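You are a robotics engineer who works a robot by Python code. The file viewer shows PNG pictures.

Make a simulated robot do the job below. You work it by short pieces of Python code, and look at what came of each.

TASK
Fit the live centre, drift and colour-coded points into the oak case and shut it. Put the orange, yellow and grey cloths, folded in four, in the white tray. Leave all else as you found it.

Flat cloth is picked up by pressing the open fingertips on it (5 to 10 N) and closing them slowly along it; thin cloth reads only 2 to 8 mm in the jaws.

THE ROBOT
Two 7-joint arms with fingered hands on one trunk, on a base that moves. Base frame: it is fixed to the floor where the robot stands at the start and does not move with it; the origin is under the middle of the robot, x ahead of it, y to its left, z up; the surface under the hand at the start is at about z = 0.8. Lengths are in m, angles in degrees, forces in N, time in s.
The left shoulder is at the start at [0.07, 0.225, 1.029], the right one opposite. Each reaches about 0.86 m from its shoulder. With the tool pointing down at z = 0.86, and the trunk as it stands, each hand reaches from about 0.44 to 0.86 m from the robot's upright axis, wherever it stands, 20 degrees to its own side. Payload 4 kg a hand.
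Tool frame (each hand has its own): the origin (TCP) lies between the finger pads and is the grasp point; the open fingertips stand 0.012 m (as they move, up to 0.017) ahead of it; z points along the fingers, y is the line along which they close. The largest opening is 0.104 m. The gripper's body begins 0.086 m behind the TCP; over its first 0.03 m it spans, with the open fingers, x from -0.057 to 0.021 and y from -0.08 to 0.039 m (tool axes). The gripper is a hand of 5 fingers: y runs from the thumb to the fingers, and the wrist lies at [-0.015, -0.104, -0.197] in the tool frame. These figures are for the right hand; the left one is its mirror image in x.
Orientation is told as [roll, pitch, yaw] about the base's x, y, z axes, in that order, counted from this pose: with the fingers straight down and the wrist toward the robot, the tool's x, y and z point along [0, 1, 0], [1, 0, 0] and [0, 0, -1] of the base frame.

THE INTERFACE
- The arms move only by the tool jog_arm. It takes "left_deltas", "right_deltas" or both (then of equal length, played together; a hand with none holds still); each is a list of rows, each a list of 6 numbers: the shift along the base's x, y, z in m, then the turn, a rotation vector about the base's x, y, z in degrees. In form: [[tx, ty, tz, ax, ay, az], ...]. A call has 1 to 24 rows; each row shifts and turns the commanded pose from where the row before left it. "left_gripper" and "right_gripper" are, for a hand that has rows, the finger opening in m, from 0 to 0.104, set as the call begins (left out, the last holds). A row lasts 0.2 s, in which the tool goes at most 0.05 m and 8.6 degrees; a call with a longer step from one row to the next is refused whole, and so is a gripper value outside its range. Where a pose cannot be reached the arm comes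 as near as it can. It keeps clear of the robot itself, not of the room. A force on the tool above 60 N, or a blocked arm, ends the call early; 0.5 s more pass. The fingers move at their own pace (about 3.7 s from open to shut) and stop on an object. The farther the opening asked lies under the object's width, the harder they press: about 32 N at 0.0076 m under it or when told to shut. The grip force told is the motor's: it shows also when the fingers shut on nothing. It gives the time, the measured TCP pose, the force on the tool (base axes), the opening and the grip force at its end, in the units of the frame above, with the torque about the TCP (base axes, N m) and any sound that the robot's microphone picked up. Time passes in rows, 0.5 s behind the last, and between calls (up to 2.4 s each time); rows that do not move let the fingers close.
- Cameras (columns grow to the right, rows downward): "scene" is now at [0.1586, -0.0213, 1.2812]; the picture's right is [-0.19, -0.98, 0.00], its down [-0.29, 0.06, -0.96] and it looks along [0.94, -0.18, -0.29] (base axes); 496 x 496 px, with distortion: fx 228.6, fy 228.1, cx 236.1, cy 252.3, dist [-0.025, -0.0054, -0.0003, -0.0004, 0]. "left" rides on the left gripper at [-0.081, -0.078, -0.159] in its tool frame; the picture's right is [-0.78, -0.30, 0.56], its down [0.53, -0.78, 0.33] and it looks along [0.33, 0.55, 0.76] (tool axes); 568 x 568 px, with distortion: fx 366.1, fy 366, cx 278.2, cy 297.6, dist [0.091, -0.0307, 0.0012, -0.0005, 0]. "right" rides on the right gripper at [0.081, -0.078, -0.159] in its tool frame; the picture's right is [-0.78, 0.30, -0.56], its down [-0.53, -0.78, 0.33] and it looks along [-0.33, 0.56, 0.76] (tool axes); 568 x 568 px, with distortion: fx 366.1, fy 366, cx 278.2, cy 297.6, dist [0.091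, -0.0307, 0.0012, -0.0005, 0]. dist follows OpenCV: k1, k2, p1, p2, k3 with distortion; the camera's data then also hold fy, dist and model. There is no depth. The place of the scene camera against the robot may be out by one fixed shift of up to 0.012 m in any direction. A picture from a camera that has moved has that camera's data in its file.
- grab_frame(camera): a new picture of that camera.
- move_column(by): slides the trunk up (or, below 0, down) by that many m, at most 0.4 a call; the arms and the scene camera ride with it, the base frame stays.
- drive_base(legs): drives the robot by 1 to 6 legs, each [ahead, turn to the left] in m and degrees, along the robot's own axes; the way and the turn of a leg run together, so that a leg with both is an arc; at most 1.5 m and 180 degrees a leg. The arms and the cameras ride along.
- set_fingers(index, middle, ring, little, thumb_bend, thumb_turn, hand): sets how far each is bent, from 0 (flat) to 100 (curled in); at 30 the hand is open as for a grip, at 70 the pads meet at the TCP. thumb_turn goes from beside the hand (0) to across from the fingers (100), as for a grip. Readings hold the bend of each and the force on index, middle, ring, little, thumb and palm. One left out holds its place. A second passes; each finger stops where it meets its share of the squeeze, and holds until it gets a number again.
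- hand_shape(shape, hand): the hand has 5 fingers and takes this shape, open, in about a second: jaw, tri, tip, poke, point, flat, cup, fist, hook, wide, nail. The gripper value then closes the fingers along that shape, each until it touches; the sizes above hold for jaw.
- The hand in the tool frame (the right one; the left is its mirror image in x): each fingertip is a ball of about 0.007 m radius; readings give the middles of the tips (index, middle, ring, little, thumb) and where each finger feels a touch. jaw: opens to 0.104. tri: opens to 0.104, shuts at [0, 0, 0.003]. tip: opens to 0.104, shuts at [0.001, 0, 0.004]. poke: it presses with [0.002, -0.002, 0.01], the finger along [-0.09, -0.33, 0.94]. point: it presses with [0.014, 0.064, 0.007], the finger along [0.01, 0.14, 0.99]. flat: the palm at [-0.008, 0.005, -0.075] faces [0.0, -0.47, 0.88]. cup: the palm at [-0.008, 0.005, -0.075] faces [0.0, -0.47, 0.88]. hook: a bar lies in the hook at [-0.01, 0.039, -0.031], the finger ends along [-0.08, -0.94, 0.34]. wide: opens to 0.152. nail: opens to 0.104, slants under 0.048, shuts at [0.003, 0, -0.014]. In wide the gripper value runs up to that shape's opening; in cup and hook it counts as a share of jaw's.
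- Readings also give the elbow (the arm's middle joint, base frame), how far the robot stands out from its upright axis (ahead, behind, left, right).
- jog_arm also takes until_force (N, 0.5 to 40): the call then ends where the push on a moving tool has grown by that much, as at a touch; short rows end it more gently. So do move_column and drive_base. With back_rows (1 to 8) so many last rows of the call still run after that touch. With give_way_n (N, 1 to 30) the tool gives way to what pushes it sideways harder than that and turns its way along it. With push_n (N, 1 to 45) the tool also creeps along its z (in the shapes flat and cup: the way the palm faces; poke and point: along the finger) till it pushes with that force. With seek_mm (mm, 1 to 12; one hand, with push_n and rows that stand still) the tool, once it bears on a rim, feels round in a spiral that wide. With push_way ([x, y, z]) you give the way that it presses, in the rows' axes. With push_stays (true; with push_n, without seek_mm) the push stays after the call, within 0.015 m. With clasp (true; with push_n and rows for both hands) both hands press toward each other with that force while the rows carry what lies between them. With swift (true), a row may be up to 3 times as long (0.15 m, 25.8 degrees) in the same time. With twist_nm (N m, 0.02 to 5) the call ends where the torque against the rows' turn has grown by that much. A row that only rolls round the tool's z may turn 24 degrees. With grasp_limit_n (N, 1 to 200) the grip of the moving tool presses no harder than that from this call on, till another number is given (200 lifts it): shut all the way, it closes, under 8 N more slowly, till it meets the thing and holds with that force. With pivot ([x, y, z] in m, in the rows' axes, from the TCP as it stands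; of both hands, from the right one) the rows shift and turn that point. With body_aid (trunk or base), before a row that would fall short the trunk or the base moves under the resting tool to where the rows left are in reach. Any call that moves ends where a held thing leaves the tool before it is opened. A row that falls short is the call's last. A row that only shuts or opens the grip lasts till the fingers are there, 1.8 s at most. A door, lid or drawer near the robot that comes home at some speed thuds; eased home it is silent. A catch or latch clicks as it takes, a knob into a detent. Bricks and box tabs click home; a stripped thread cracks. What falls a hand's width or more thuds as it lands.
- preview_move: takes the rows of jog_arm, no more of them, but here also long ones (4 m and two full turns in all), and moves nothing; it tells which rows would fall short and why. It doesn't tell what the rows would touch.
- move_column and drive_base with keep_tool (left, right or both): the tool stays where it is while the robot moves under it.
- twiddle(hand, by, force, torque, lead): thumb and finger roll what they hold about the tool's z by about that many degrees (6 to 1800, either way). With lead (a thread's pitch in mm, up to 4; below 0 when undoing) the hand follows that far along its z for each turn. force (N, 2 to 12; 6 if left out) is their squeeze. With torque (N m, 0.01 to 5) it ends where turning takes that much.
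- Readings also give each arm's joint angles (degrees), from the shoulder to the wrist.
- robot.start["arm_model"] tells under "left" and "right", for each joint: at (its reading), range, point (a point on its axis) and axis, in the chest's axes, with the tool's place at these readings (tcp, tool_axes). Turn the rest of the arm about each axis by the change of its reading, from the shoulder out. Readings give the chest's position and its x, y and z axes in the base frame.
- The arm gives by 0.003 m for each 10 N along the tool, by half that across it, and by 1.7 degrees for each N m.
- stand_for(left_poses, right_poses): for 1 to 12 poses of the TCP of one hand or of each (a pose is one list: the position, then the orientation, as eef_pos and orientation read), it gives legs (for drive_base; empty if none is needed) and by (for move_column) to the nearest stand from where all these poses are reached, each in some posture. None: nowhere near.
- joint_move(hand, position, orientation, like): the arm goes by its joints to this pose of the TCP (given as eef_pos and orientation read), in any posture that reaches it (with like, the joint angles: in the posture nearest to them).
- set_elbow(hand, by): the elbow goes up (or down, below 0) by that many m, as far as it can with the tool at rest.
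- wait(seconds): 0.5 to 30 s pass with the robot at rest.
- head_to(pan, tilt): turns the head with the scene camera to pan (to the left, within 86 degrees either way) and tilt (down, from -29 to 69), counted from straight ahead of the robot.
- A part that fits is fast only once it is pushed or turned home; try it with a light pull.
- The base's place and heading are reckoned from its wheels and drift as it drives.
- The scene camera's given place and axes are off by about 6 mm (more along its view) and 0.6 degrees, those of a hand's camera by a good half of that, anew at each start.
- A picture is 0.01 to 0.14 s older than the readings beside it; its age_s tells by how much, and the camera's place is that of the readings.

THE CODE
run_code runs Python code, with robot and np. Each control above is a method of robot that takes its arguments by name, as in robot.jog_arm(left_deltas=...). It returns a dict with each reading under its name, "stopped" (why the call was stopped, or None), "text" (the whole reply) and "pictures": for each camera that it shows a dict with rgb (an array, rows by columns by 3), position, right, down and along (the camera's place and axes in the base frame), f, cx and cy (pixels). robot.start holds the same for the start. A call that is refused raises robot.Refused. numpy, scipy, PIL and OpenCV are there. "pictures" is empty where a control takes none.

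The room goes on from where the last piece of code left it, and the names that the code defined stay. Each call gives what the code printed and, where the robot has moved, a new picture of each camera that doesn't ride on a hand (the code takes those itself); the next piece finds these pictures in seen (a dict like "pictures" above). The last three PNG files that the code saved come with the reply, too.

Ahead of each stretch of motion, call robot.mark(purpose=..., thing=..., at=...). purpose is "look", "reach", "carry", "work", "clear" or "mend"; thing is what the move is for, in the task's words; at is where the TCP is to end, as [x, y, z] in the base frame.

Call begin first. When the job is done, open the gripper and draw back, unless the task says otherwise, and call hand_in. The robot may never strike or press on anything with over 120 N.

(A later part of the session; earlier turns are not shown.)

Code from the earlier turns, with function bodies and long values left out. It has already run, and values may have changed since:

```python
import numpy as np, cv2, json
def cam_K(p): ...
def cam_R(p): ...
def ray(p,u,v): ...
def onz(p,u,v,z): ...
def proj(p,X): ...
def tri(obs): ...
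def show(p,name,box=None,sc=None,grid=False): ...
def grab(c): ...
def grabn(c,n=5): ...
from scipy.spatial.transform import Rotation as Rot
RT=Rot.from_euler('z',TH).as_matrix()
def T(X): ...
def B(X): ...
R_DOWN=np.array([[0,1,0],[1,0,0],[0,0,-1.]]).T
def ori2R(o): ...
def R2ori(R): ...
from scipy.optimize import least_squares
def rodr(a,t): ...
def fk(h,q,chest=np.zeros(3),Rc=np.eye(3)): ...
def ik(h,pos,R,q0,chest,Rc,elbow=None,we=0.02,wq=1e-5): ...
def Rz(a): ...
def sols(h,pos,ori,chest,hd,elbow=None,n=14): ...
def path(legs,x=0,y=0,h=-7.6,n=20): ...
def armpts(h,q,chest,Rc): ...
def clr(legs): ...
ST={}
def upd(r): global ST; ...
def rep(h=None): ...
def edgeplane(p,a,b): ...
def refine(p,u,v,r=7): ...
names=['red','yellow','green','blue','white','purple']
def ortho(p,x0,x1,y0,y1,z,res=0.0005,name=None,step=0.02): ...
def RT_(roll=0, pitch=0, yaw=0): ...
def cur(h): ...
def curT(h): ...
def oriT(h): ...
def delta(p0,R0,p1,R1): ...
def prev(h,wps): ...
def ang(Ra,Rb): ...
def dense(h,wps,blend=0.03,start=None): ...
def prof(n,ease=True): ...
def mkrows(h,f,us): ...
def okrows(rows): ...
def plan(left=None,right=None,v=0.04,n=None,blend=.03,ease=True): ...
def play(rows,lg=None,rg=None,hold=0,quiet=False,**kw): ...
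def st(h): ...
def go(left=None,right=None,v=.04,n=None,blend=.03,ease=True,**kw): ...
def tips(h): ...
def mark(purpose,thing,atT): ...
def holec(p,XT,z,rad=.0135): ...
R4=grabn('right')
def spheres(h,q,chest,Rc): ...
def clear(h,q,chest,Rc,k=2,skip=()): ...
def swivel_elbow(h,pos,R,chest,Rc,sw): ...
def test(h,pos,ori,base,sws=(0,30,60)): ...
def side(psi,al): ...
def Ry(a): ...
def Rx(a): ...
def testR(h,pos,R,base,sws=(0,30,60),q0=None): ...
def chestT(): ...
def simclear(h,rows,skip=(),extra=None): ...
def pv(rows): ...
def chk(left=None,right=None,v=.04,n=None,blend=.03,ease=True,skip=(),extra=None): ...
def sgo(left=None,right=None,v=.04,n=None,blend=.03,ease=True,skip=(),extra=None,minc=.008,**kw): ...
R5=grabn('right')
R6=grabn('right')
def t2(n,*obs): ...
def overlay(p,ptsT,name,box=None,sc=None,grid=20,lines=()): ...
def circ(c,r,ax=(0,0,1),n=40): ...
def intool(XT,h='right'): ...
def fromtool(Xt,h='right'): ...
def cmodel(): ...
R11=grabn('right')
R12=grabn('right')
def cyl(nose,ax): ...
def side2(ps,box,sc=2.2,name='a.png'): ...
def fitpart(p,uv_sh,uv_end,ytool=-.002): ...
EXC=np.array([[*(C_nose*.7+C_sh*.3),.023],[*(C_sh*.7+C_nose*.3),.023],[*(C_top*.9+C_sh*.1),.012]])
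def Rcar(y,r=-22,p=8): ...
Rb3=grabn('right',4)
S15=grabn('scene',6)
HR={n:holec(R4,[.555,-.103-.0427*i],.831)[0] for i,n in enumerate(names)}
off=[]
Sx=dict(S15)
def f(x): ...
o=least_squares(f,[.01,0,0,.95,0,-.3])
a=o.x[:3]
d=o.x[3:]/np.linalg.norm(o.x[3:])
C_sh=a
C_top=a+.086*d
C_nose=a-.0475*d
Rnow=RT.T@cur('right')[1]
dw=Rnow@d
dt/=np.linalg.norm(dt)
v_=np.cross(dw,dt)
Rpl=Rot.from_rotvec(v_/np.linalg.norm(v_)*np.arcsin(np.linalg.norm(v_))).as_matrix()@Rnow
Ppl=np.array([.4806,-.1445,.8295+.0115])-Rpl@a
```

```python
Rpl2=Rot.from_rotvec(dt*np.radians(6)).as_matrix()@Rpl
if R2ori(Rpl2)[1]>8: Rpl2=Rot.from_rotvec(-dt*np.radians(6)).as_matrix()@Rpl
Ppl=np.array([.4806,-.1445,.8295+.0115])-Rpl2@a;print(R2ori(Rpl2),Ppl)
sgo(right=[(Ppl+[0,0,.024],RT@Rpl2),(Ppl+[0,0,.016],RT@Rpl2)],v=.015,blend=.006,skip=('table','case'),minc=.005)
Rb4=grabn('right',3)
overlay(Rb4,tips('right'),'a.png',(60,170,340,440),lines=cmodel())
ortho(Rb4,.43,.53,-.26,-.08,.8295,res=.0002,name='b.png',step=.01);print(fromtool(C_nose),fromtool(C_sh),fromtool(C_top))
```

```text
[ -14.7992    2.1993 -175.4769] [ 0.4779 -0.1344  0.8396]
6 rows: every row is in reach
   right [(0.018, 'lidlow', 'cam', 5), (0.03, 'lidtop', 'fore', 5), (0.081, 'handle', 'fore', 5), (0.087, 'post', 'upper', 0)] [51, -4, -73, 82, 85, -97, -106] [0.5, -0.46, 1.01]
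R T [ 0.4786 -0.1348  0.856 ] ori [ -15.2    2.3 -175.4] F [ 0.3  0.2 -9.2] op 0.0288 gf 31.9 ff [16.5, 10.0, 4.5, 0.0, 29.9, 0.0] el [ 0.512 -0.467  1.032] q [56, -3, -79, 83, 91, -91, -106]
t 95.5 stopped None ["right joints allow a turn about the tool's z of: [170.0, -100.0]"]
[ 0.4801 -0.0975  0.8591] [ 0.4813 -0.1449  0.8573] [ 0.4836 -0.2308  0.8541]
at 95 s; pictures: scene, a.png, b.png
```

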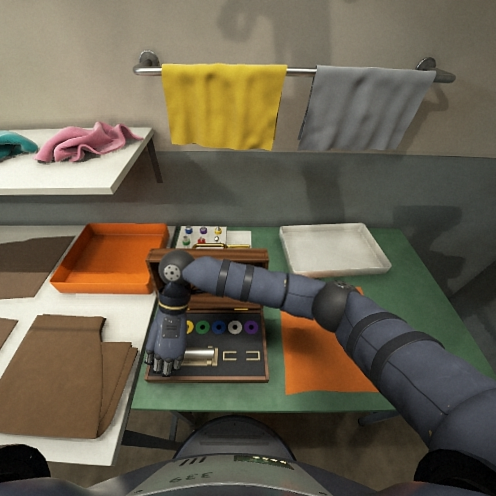

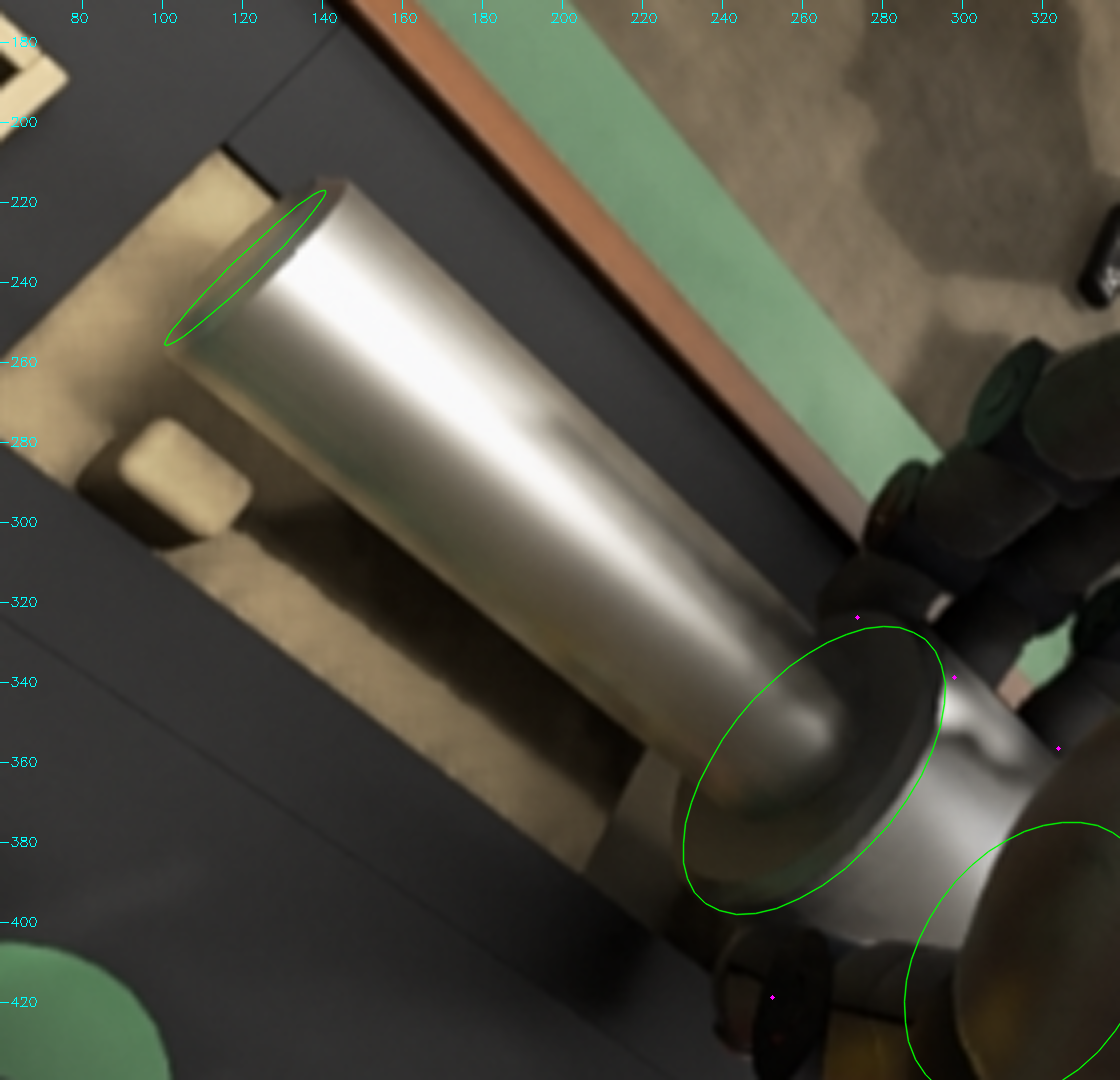

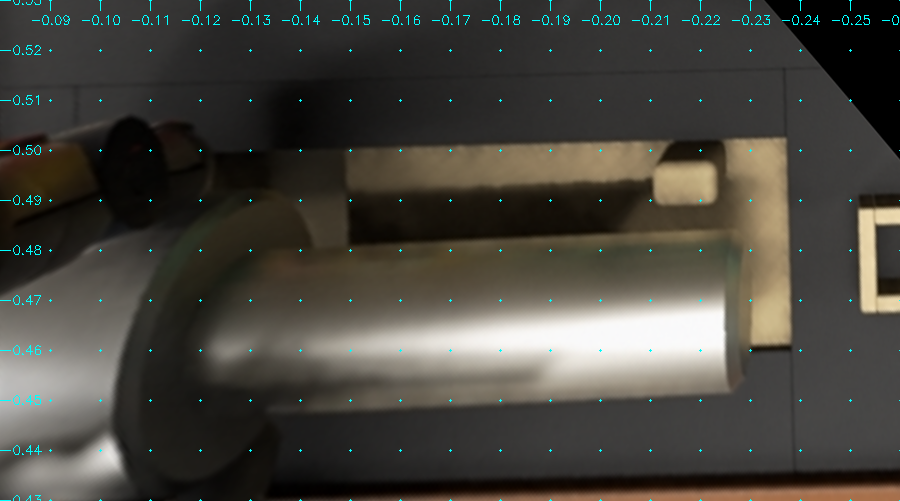

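```python
Pn=Ppl+[-.0005,-.0008,0]
go(right=[(Pn+[0,0,-.001],RT@Rpl2)],v=.003,ease=False,until_force=9)
print(tips('right'),fromtool(C_nose),fromtool(C_top))
Rb5=grabn('right',3);overlay(Rb5,[],'a.png',(60,170,340,440),lines=cmodel())
```

```text
R T [ 0.4774 -0.1351  0.8452] ori [ -14.7    1.7 -175.4] F [ 0.2  1.  -6.9] op 0.0295 gf 31.8 ff [19.0, 9.4, 4.5, 0.0, 31.6, 0.1] el [ 0.524 -0.468  1.051] q [60, -2, -86, 81, 97, -85, -108]
t 97.3 stopped stopped in row 6 (right hand): the force on the tool changed by as much as was asked; the commanded pose now lies on the row's line, as far along as the tool got ["right joints allow a turn about the tool's z of: [180.0, -100.0]", "stopped in row 6 (right hand): the force on the tool changed by as much as was asked; the commanded pose now lies on the row's line, as far along as the tool got"]
[[ 0.4553 -0.1427  0.8392]
 [ 0.452  -0.1265  0.8428]
 [ 0.4543 -0.1103  0.8525]
 [ 0.4544 -0.0987  0.8682]
 [ 0.506  -0.133   0.8424]] [ 0.4789 -0.0977  0.8479] [ 0.4823 -0.2311  0.8442]
at 97 s; pictures: scene, a.png
```

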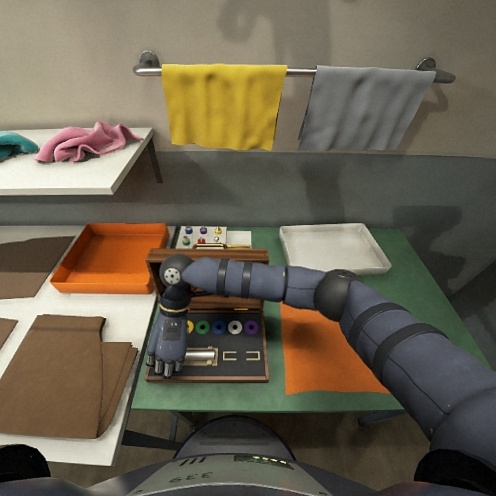

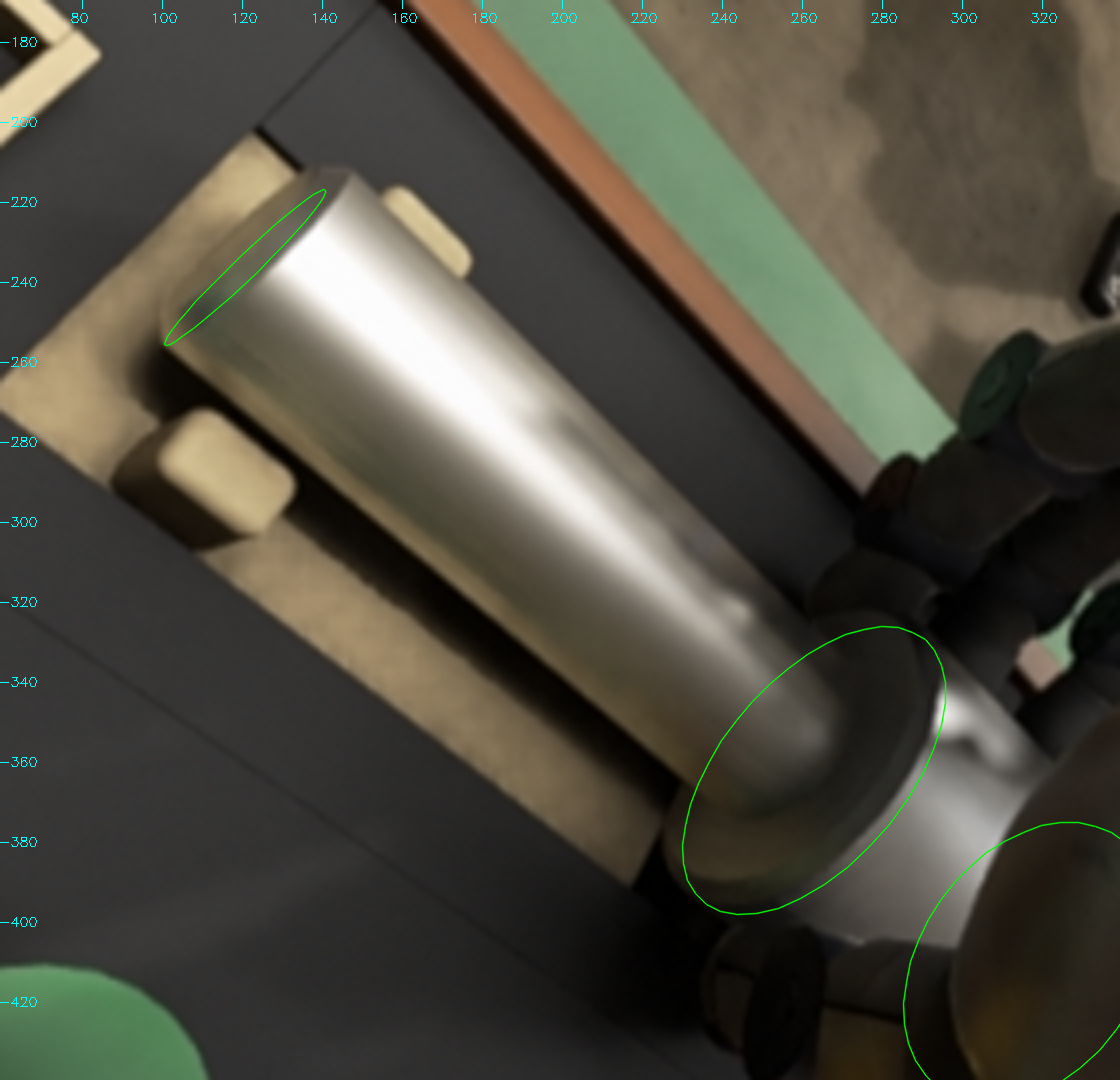

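```python
mark('clear','live centre',[.48,-.16,.90])
Pn=curT('right')
go(right=[(Pn+[0,0,.001],RT@Rpl2)],n=1,hold=3,rg=0.06)
sgo(right=[(Pn+[0,0,.04],RT@Rpl2),([.48,-.17,.905],RT@Rz(178)@Ry(8)@Rx(-15)@R_DOWN)],v=.03,skip=('case',),minc=.004)
Rb6=grabn('right',4);show(Rb6,'a.png',grid=20)
ortho(Rb6,.43,.53,-.36,-.07,.8295,res=.00022,name='b.png',step=.01);
```

```text
R T [ 0.4774 -0.1354  0.8461] ori [ -14.7    2.4 -175.4] F [-0.2  1.3  0.2] op 0.0608 gf 0.1 ff [0.1, 0.1, 0.0, 0.0, 0.0, 0.1] el [ 0.525 -0.47   1.052] q [60, -2, -86, 82, 97, -85, -108]
t 98.9 stopped None ["right joints allow a turn about the tool's z of: [180.0, -100.0]"]
3 rows: every row is in reach
   right [(0.032, 'lidlow', 'cam', 0), (0.042, 'lidtop', 'cam', 0), (0.057, 'table', 'finger', 0), (0.087, 'post', 'upper', 2)] [65, 6, -82, 99, 95, -84, -93] [0.54, -0.52, 1.08]
R T [ 0.4803 -0.1704  0.9049] ori [-15.4   8.1 177.8] F [-2.4  1.8  0.9] op 0.0608 gf 0.1 ff [0.1, 0.0, 0.1, 0.1, 0.0, 0.1] el [ 0.538 -0.52   1.074] q [65, 6, -82, 99, 94, -84, -93]
t 100.1 stopped None ["right joints allow a turn about the tool's z of: [160.0, -130.0]"]
at 100 s; pictures: scene, a.png, b.png
```

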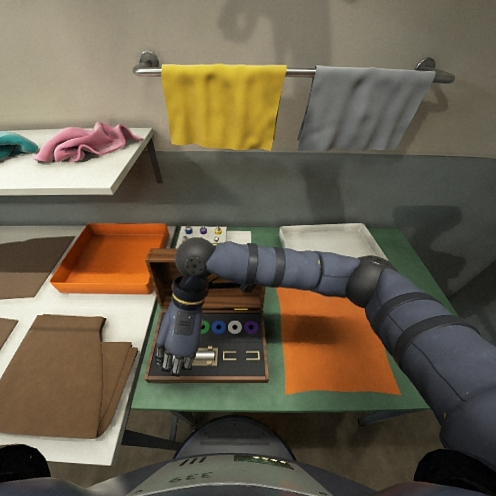

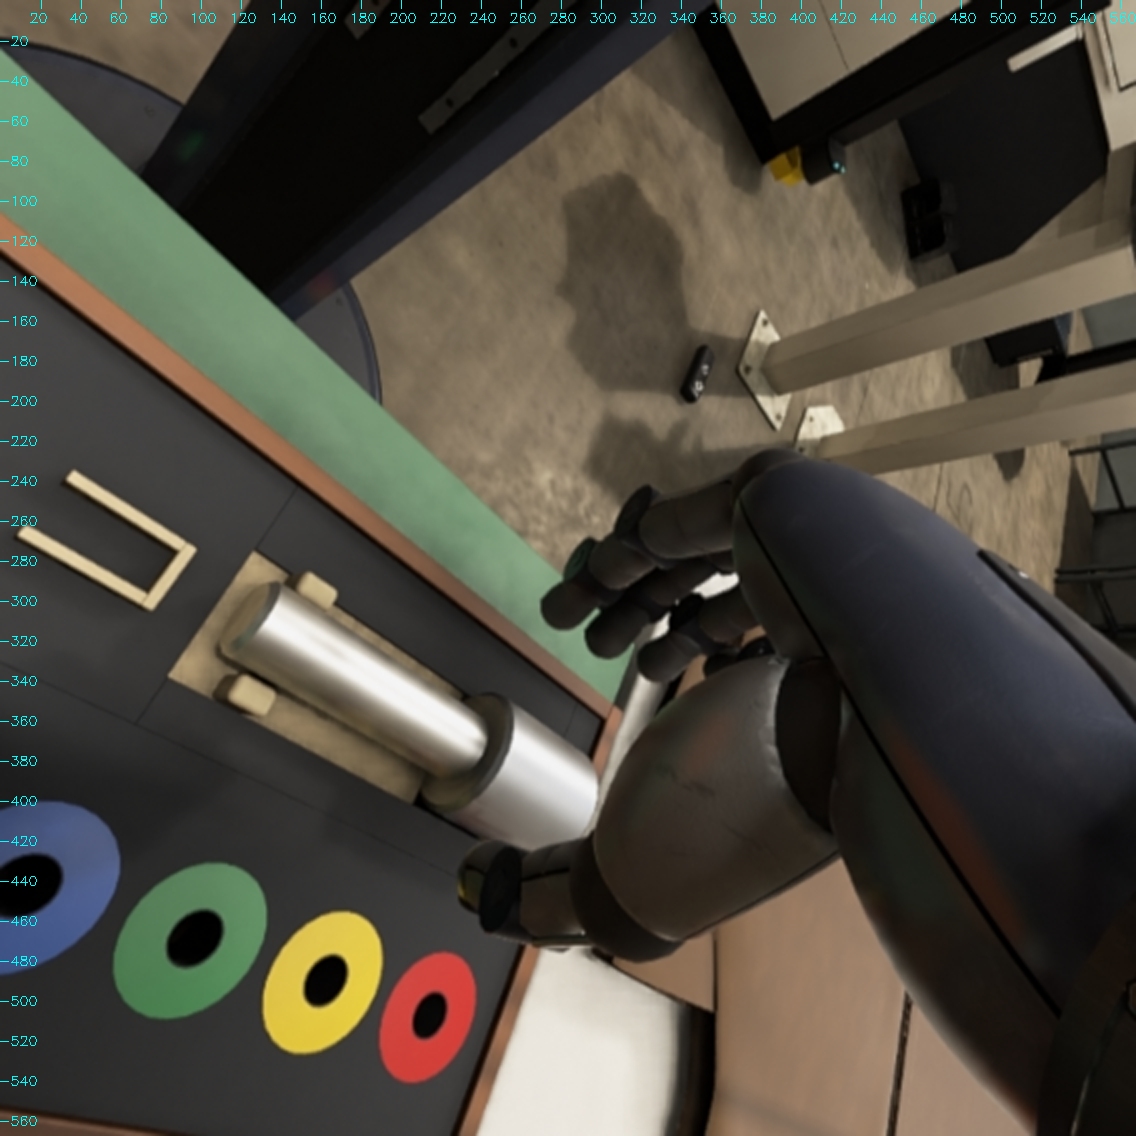

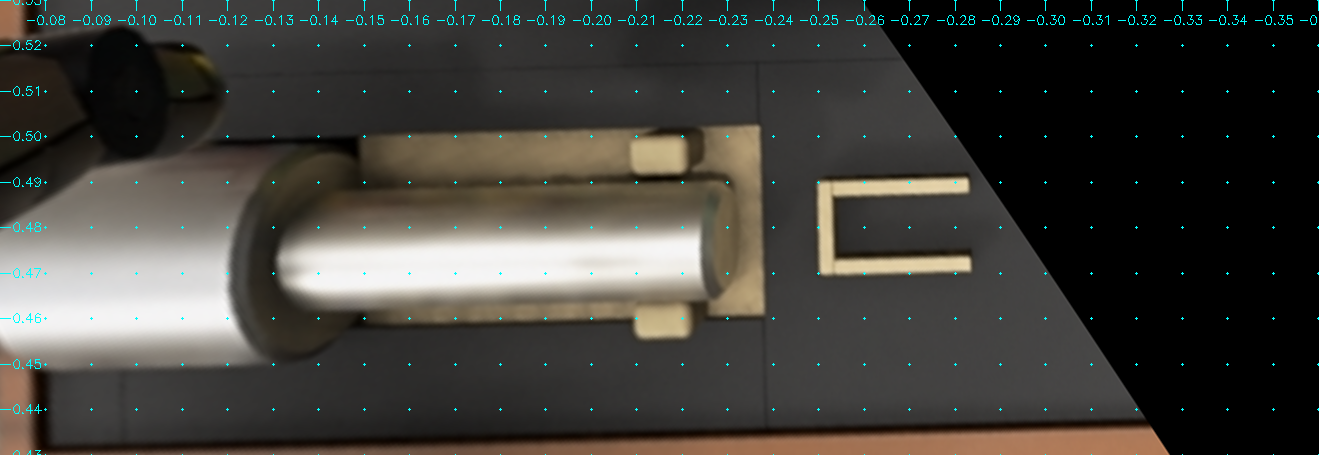

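```python
def Rdr(y=0,r=25,p=0): return RT@Rz(y)@Ry(p)@Rx(r)@R_DOWN
# drift ends from three right-camera views
show(R11,'a.png',(195,200,315,330),sc=8,grid=10);show(R12,'b.png',(260,430,400,540),sc=8,grid=10)
W=[([.49,-.36,.91],Rdr(150,-10,8)),([.58,-.46,.92],Rdr(100,0,8)),([.74,-.44,.93],Rdr(40,15,4)),([.85,-.31,.88],Rdr(0,25,3)),([.867,-.282,.81],Rdr(0,25,3))]
chk(right=W,v=.048,blend=.04,skip=('table',));
```

```text
27 rows: every row is in reach
   right [(0.02, 'lidlow', 'finger', 9), (0.03, 'lidtop', 'fore', 26), (0.047, 'post', 'upper', 10), (0.047, 'wtray', 'finger', 21)] [59, 12, -72, 52, 52, -39, 52] [0.52, -0.55, 1.05]
at 100 s; pictures: scene, a.png, b.png
```

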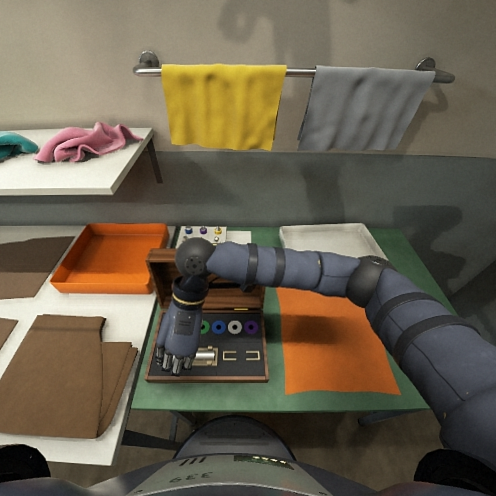

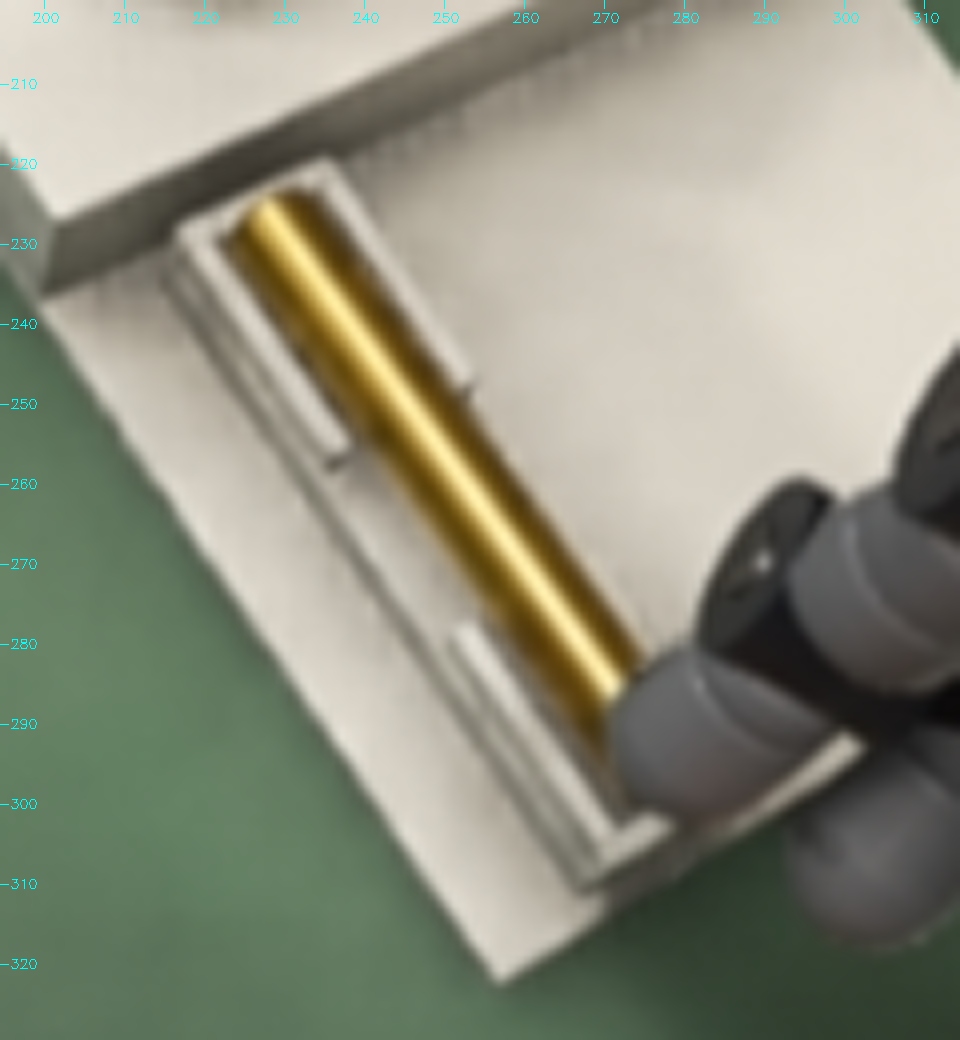

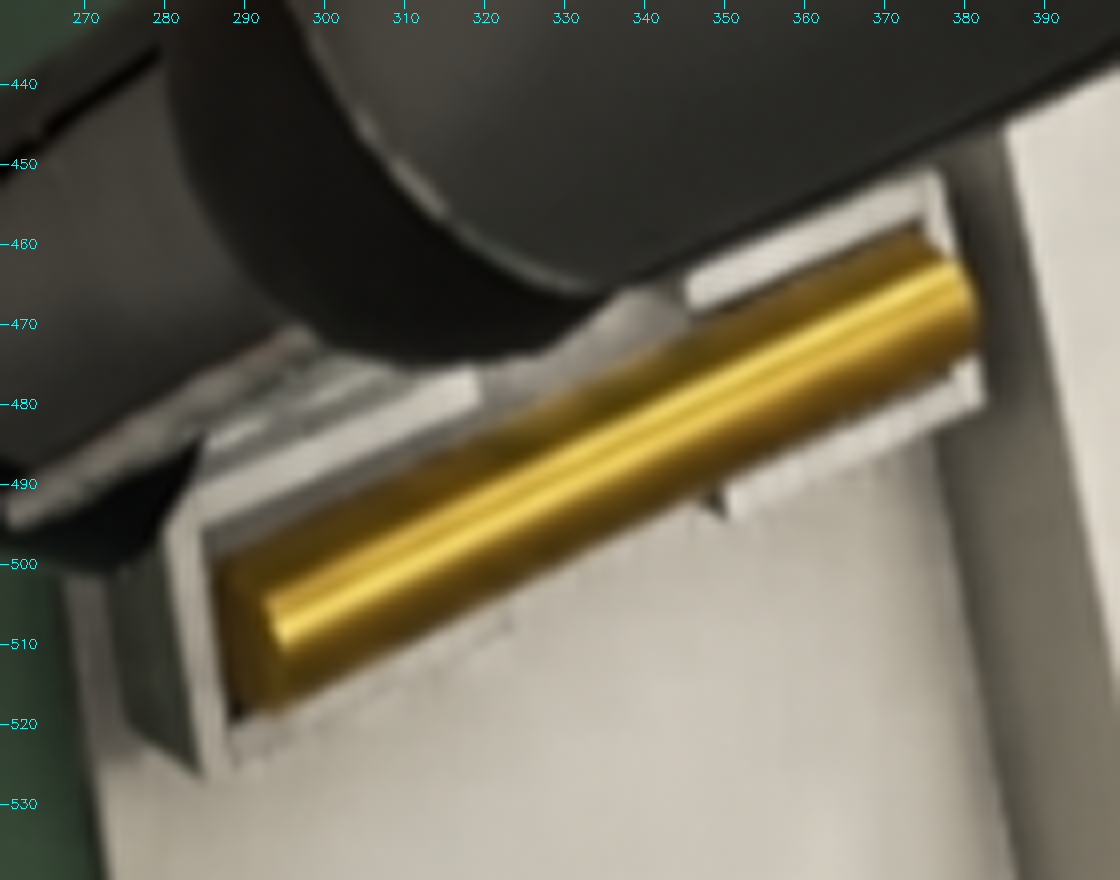

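```python
mark('reach','drift',[.867,-.282,.814])
W=[([.49,-.36,.91],Rdr(150,-10,8)),([.57,-.465,.92],Rdr(100,0,8)),([.74,-.45,.93],Rdr(40,15,4)),([.866,-.30,.868],Rdr(0,28,2))]
sgo(right=W,v=.048,blend=.04,skip=('table',))
upd(robot.hand_shape(shape='tip',hand='right'));st('right');print(np.array(ST['right_fingertips']),ST['right_bend'])
R13=grabn('right',4);show(R13,'a.png',grid=20)
```

```text
25 rows: every row is in reach
   right [(0.029, 'lidlow', 'finger', 9), (0.041, 'wtray', 'finger', 21), (0.044, 'post', 'upper', 10), (0.046, 'lidtop', 'finger', 10)] [62, 19, -70, 63, 54, -43, 54] [0.52, -0.59, 1.07]
R T [ 0.8662 -0.2998  0.8673] ori [28.2  2.1  0.1] F [-2.6  0.4  0.8] op 0.0608 gf 0.1 ff [0.0, 0.0, 0.0, 0.0, 0.0, 0.0] el [ 0.525 -0.596  1.074] q [62, 20, -72, 63, 56, -42, 55]
t 106.0 stopped None ["right joints allow a turn about the tool's z of: [70.0, -20.0]"]
R T [ 0.866  -0.2998  0.8675] ori [28.2  2.   0.2] F [-2.6  0.   1.1] op 0.095 gf 0.0 ff [0.0, 0.0, 0.0, 0.1, 0.0, 0.1] el [ 0.524 -0.596  1.074] q [62, 20, -72, 63, 55, -42, 55]
[[-0.0005  0.0579  0.0029]
 [-0.0091 -0.003  -0.0441]
 [-0.0269 -0.0076 -0.0505]
 [-0.0374 -0.0089 -0.0576]
 [-0.0002 -0.059   0.0009]] [31.0, 92.0, 92.0, 93.0, 35.0, 98.0]
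at 107 s; pictures: scene, a.png
```

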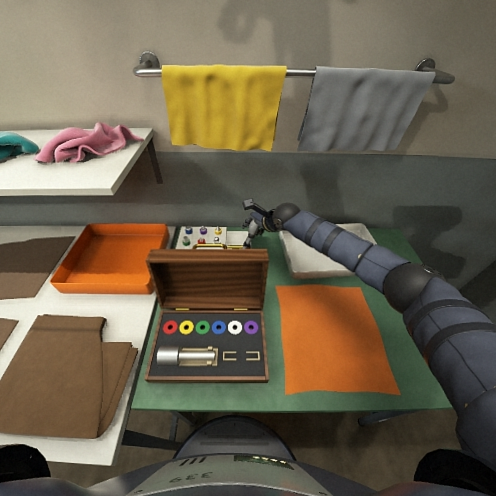

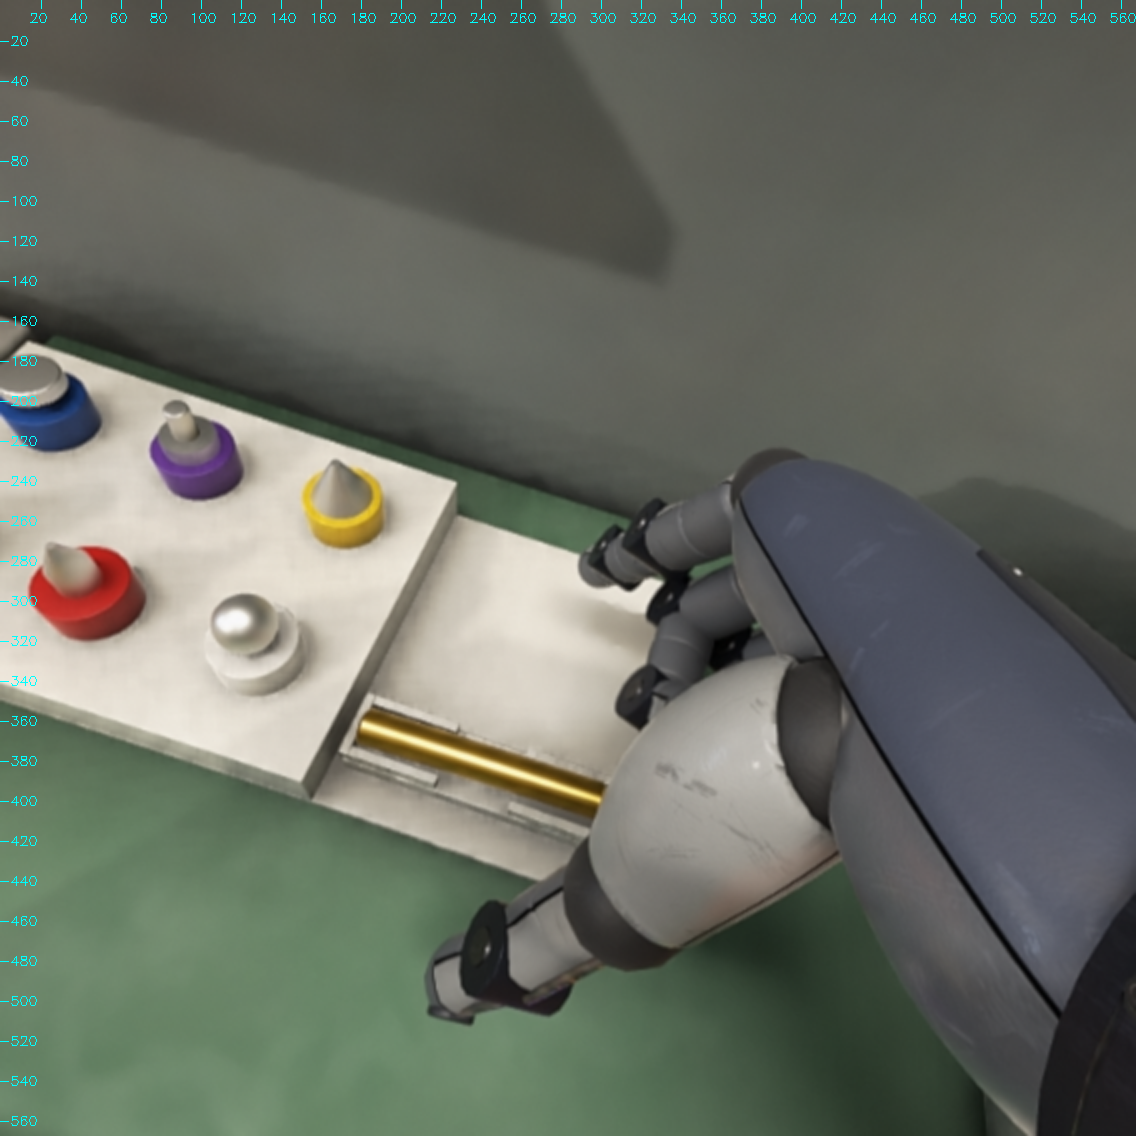

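```python
show(R13,'a.png',(140,320,320,440),sc=7,grid=10)
t2('FL top',(R6,117.5,466),(R11,216.3,228.3),(R12,376.5,451),(R13,169,375.5))
t2('RL top',(R6,123,441),(R11,235,219),(R12,382.3,480),(R13,186,347))
t2('gapL rear',(R6,155,435.5),(R11,254,247.5),(R12,350.5,494.5),(R13,229,360))
t2('gapR front',(R11,250.5,279),(R12,318.5,475),(R13,253,404))
t2('block fr',(R5,155.5,504),(R6,104.5,481),(R11,201.5,227),(R13,151,391))
t2('block br',(R11,307,177),(R13,228.5,241))
t2('red tip',(R6,7,447),(R11,182,110),(R13,23,271));t2('yellow tip',(R6,85,375),(R11,273,141.5),(R13,167,229.5))
for nm,p in(('b.png',R13),('c.png',R12)): ortho(p,.835,.90,-.34,-.22,.8125,res=.0001,name=nm,step=.01)
```

```text
FL top [ 0.8556 -0.237   0.8157] [0.0007, 0.0008, 0.0017, 0.0011]
RL top [ 0.8758 -0.2384  0.8183] [0.0013, 0.0016, 0.002, 0.0017]
gapL rear [ 0.8776 -0.2684  0.8144] [0.0008, 0.0006, 0.002, 0.0018]
gapR front [ 0.8558 -0.2934  0.8153] [0.0005, 0.0016, 0.0015]
block fr [ 0.8425 -0.2336  0.8231] [0.0002, 0.0003, 0.0012, 0.0009]
block br [ 0.9525 -0.2392  0.8419] [0.0005, 0.0005]
red tip [ 0.8772 -0.1418  0.851 ] [0.0, 0.0001, 0.0001]
yellow tip [ 0.9363 -0.2008  0.8528] [0.0002, 0.0015, 0.0015]
at 107 s; pictures: a.png, b.png, c.png
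```

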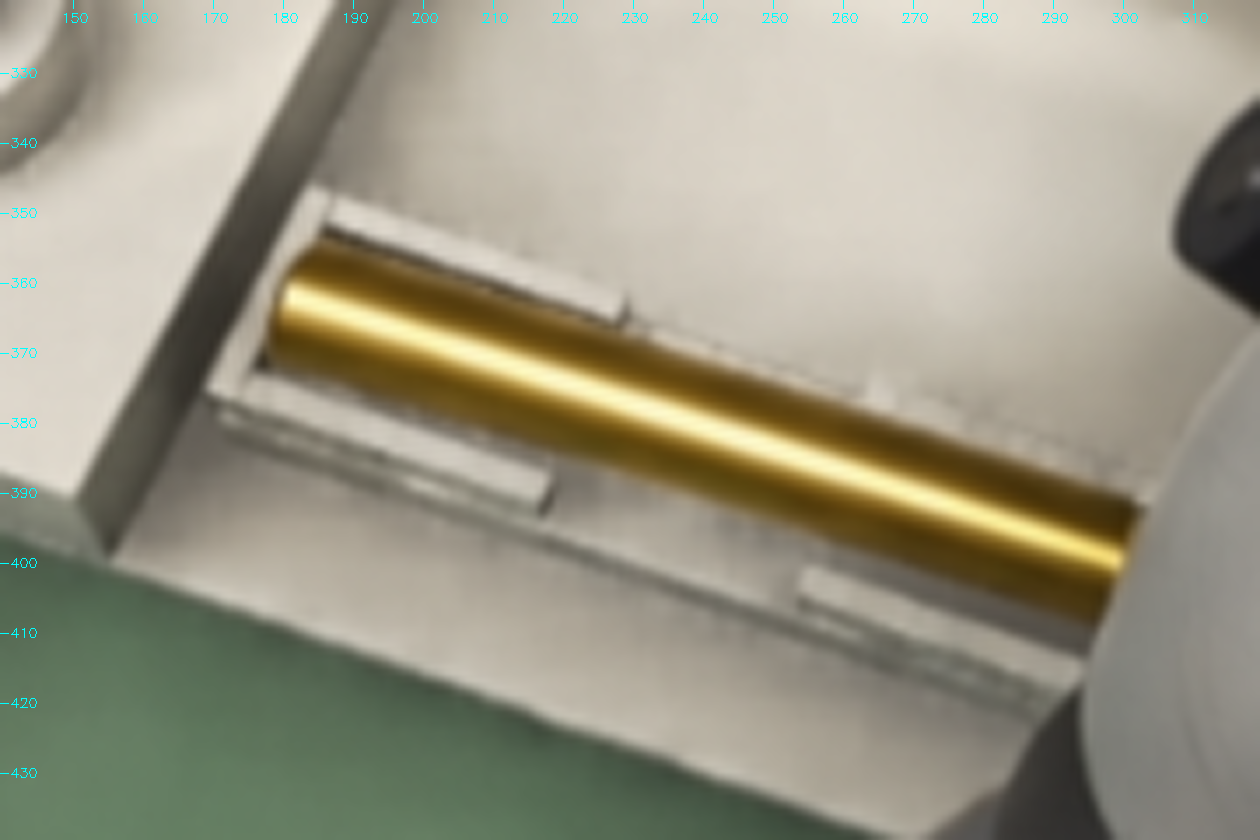

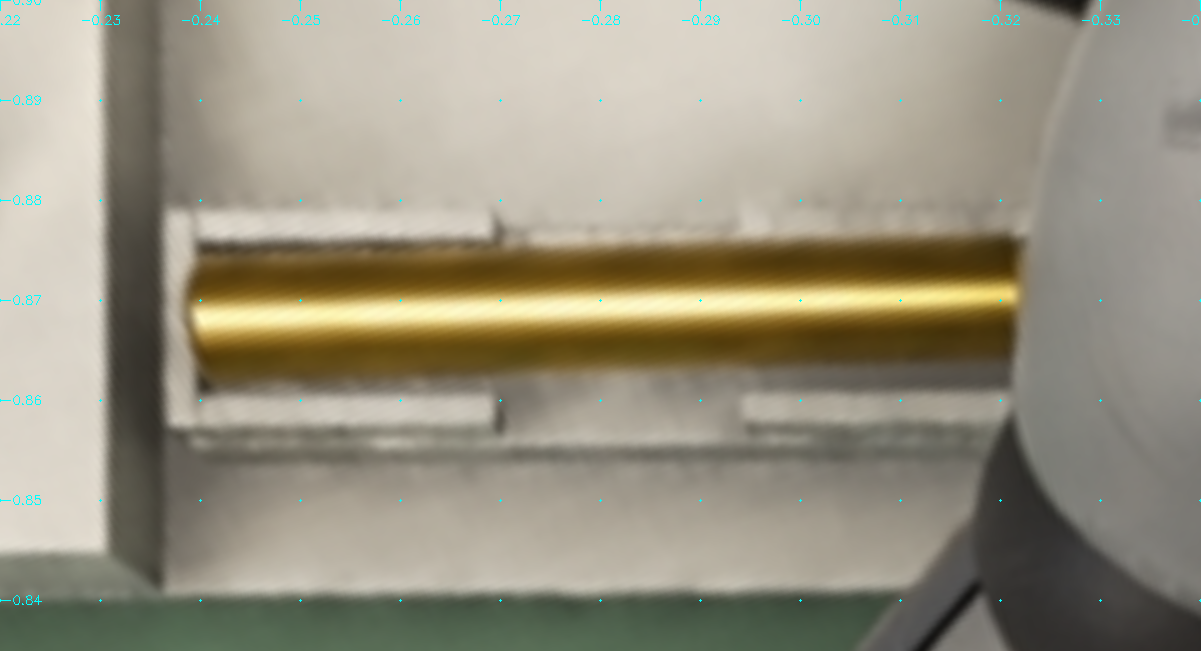

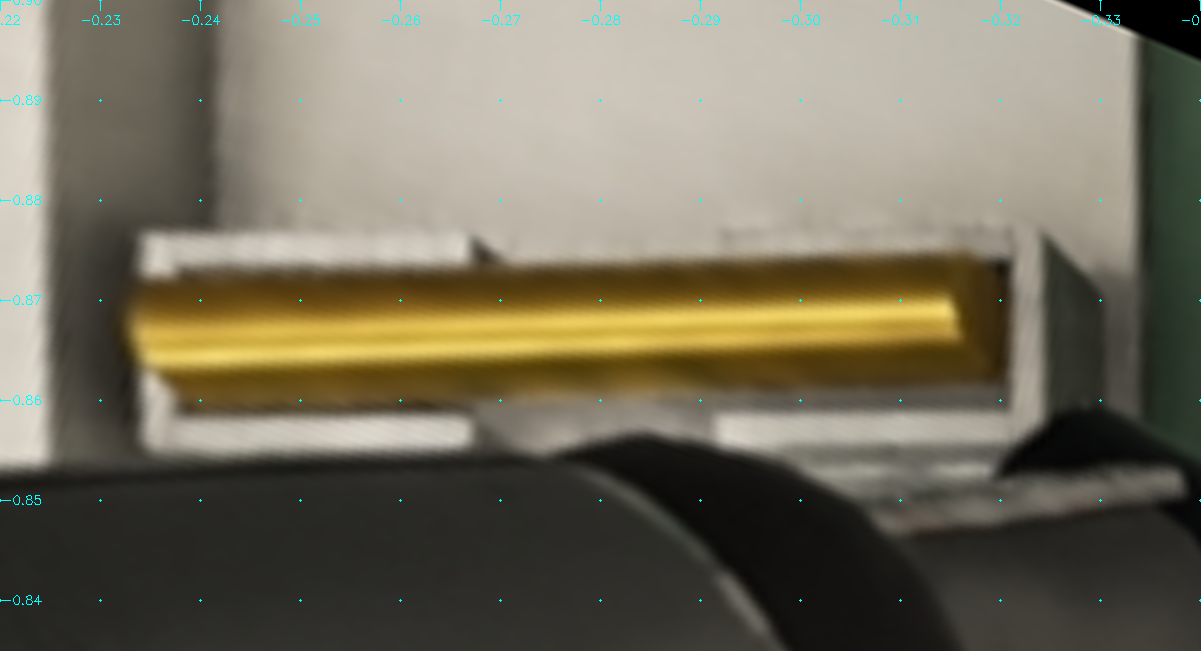

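```python
Rd_=Rdr(1.3,28,0);zt=(RT.T@Rd_)[:,2]
Gd=np.array([.8682,-.2812,.816])-.0035*zt
sgo(right=[(Gd+[0,-.003,.022],Rd_),(Gd+[0,0,.010],Rd_)],v=.008,blend=.008,rg=0.021,skip=('table',),hold=4)
print(np.array(ST['right_fingertips']),tips('right')[[0,4]])
R14=grabn('right',4);overlay(R14,tips('right')[[0,4]],'a.png',(170,270,370,450),grid=10,lines=[[[.8675,-.2405,.815],[.8693,-.321,.815]]])
```

```text
7 rows: every row is in reach
   right [(0.039, 'lidtop', 'fore', 6), (0.051, 'handle', 'cam', 6), (0.055, 'wtray', 'hand', 6), (0.058, 'lidlow', 'fore', 6)] [60, 16, -73, 56, 53, -36, 53] [0.52, -0.57, 1.06]
R T [ 0.8683 -0.2828  0.8291] ori [28.2  0.1  1.3] F [-1.3 -0.8  0.8] op 0.0202 gf 0.1 ff [0.1, 0.1, 0.0, 0.1, 0.0, 0.0] el [ 0.522 -0.573  1.056] q [60, 16, -73, 56, 53, -36, 52]
t 111.7 stopped None ["right joints allow a turn about the tool's z of: [70.0, -10.0]"]
[[ 0.0003  0.0165  0.0041]
 [-0.009  -0.0038 -0.0471]
 [-0.0254 -0.0068 -0.0551]
 [-0.0355 -0.0082 -0.0623]
 [-0.0002 -0.0178  0.0034]] [[ 0.8848 -0.2802  0.8256]
 [ 0.8505 -0.2817  0.826 ]]
at 112 s; pictures: scene, a.png
```

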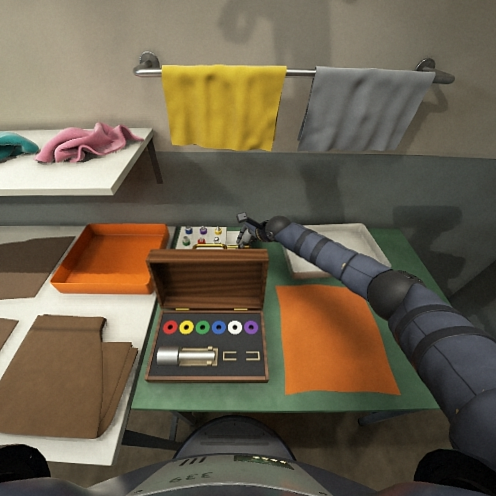

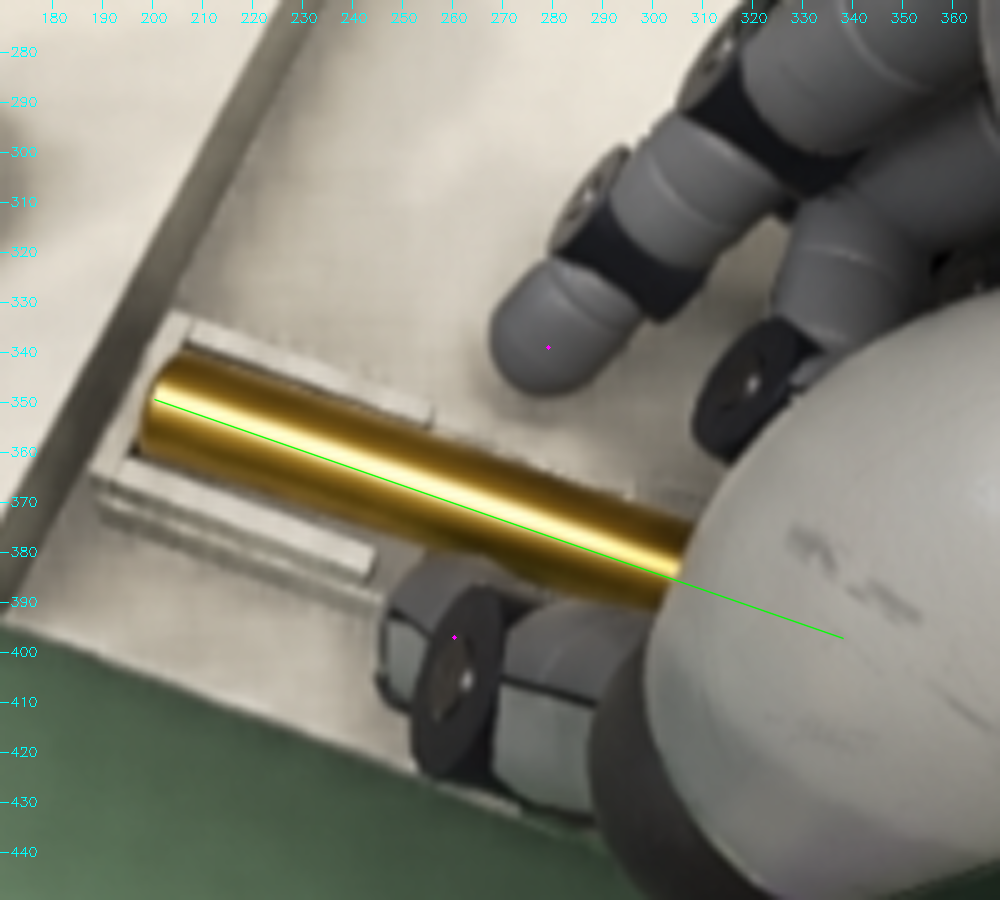

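```python
go(right=[(Gd+[0,0,-.004],Rd_)],v=.002,ease=False,until_force=5)
print(tips('right')[[0,4]],ST.get('right_touch'))
R15=grabn('right',4);overlay(R15,tips('right')[[0,4]],'a.png',(170,270,370,450),grid=10,lines=[[[.8675,-.2405,.815],[.8693,-.321,.815]]])
```

```text
R T [ 0.8681 -0.2829  0.8165] ori [28.3  0.1  1.2] F [-2.4 -0.5  3.8] op 0.0205 gf 0.1 ff [0.8, 0.0, 0.0, 0.1, 1.6, 0.0] el [ 0.519 -0.568  1.051] q [59, 15, -73, 54, 54, -34, 51]
t 113.5 stopped None ["right joints allow a turn about the tool's z of: [60.0, -10.0]"]
[[ 0.8845 -0.2804  0.813 ]
 [ 0.8493 -0.2816  0.8137]] [[-0.0055, 0.0172, 0.0111], None, None, None, [-0.0015, -0.0145, 0.0064]]
at 114 s; pictures: scene, a.png
```

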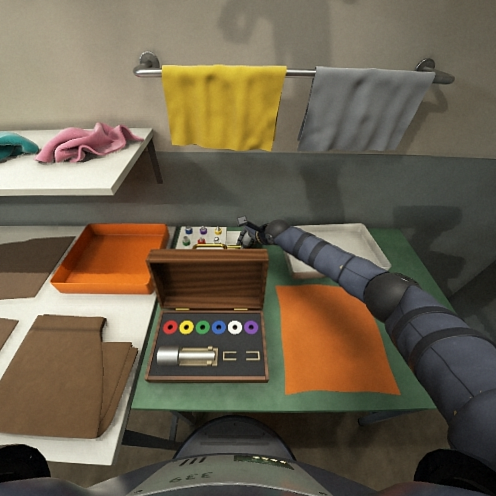

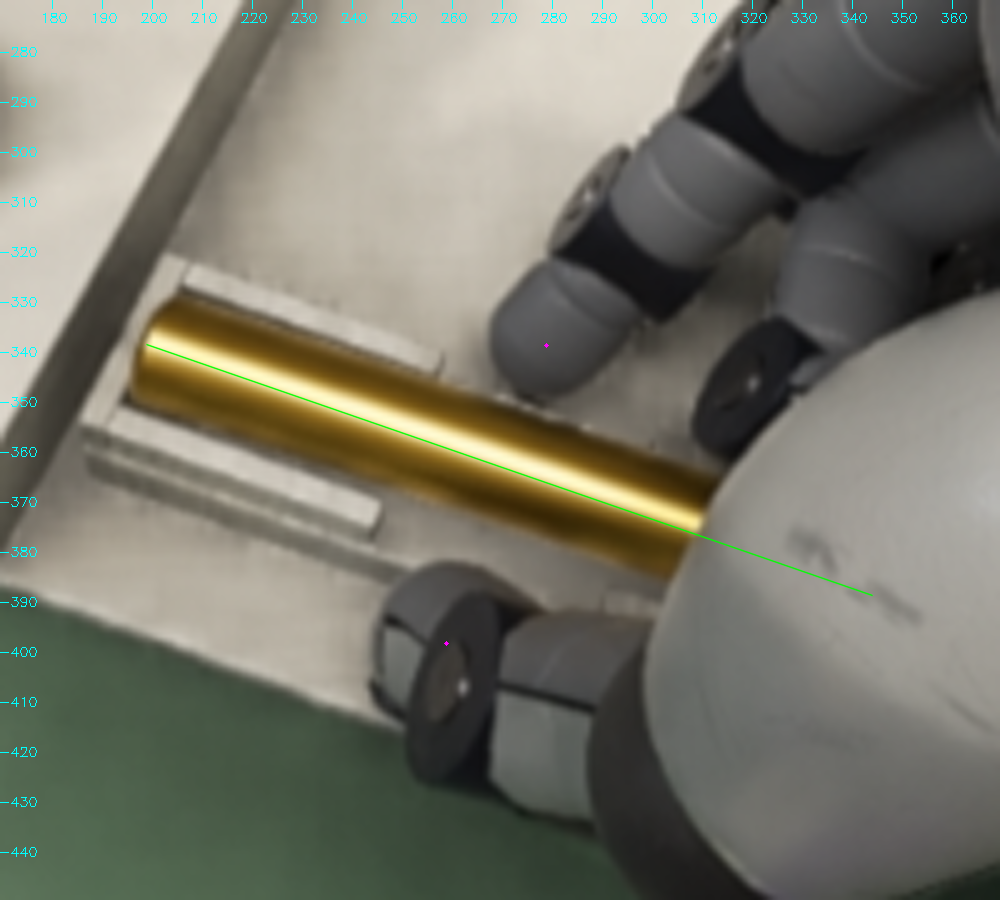

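```python
Pn=Gd+[.0008,0,0.0]
go(right=[(Pn,Rd_)],n=1,hold=4,rg=0.0,grasp_limit_n=9)
print(np.array(ST['right_fingertips'])[[0,4]],ST.get('right_touch'))
Ra=grabn('right',3)
mark('carry','drift',[.484,-.295,.84])
go(right=[(Pn+[0,0,.02],Rd_)],v=.007)
print(np.array(ST['right_fingertips'])[[0,4]],ST.get('right_touch'))
Rb=grabn('right',3);side2((Ra,Rb),(170,270,370,450),sc=3.7)
```

```text
R T [ 0.8697 -0.2827  0.8204] ori [27.9 -0.6  1.3] F [-1.7 -1.2  5.7] op 0.0126 gf 9.0 ff [9.6, 0.0, 0.1, 0.0, 10.1, 0.1] el [ 0.52  -0.569  1.052] q [59, 15, -73, 55, 53, -34, 52]
t 115.0 stopped None ["right joints allow a turn about the tool's z of: [60.0, -10.0]"]
[[ 0.0016  0.0083  0.0029]
 [ 0.001  -0.0137  0.0018]] [[0.0009, 0.0041, 0.004], None, None, None, [-0.0004, -0.0099, 0.004]]
R T [ 0.8684 -0.2829  0.8355] ori [27.9  0.5  1.2] F [-1.3  0.1 -0.9] op 0.0122 gf 6.2 ff [3.0, 0.1, 0.0, 0.1, 2.9, 0.0] el [ 0.523 -0.574  1.058] q [60, 16, -72, 57, 53, -38, 53]
t 116.1 stopped None ["right joints allow a turn about the tool's z of: [70.0, -10.0]"]
[[ 0.0021  0.0093  0.0035]
 [ 0.0013 -0.0141  0.0015]] [[0.001, 0.0031, 0.0036], None, None, None, [0.0017, -0.0076, 0.0032]]
at 116 s; pictures: scene, a.png
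```

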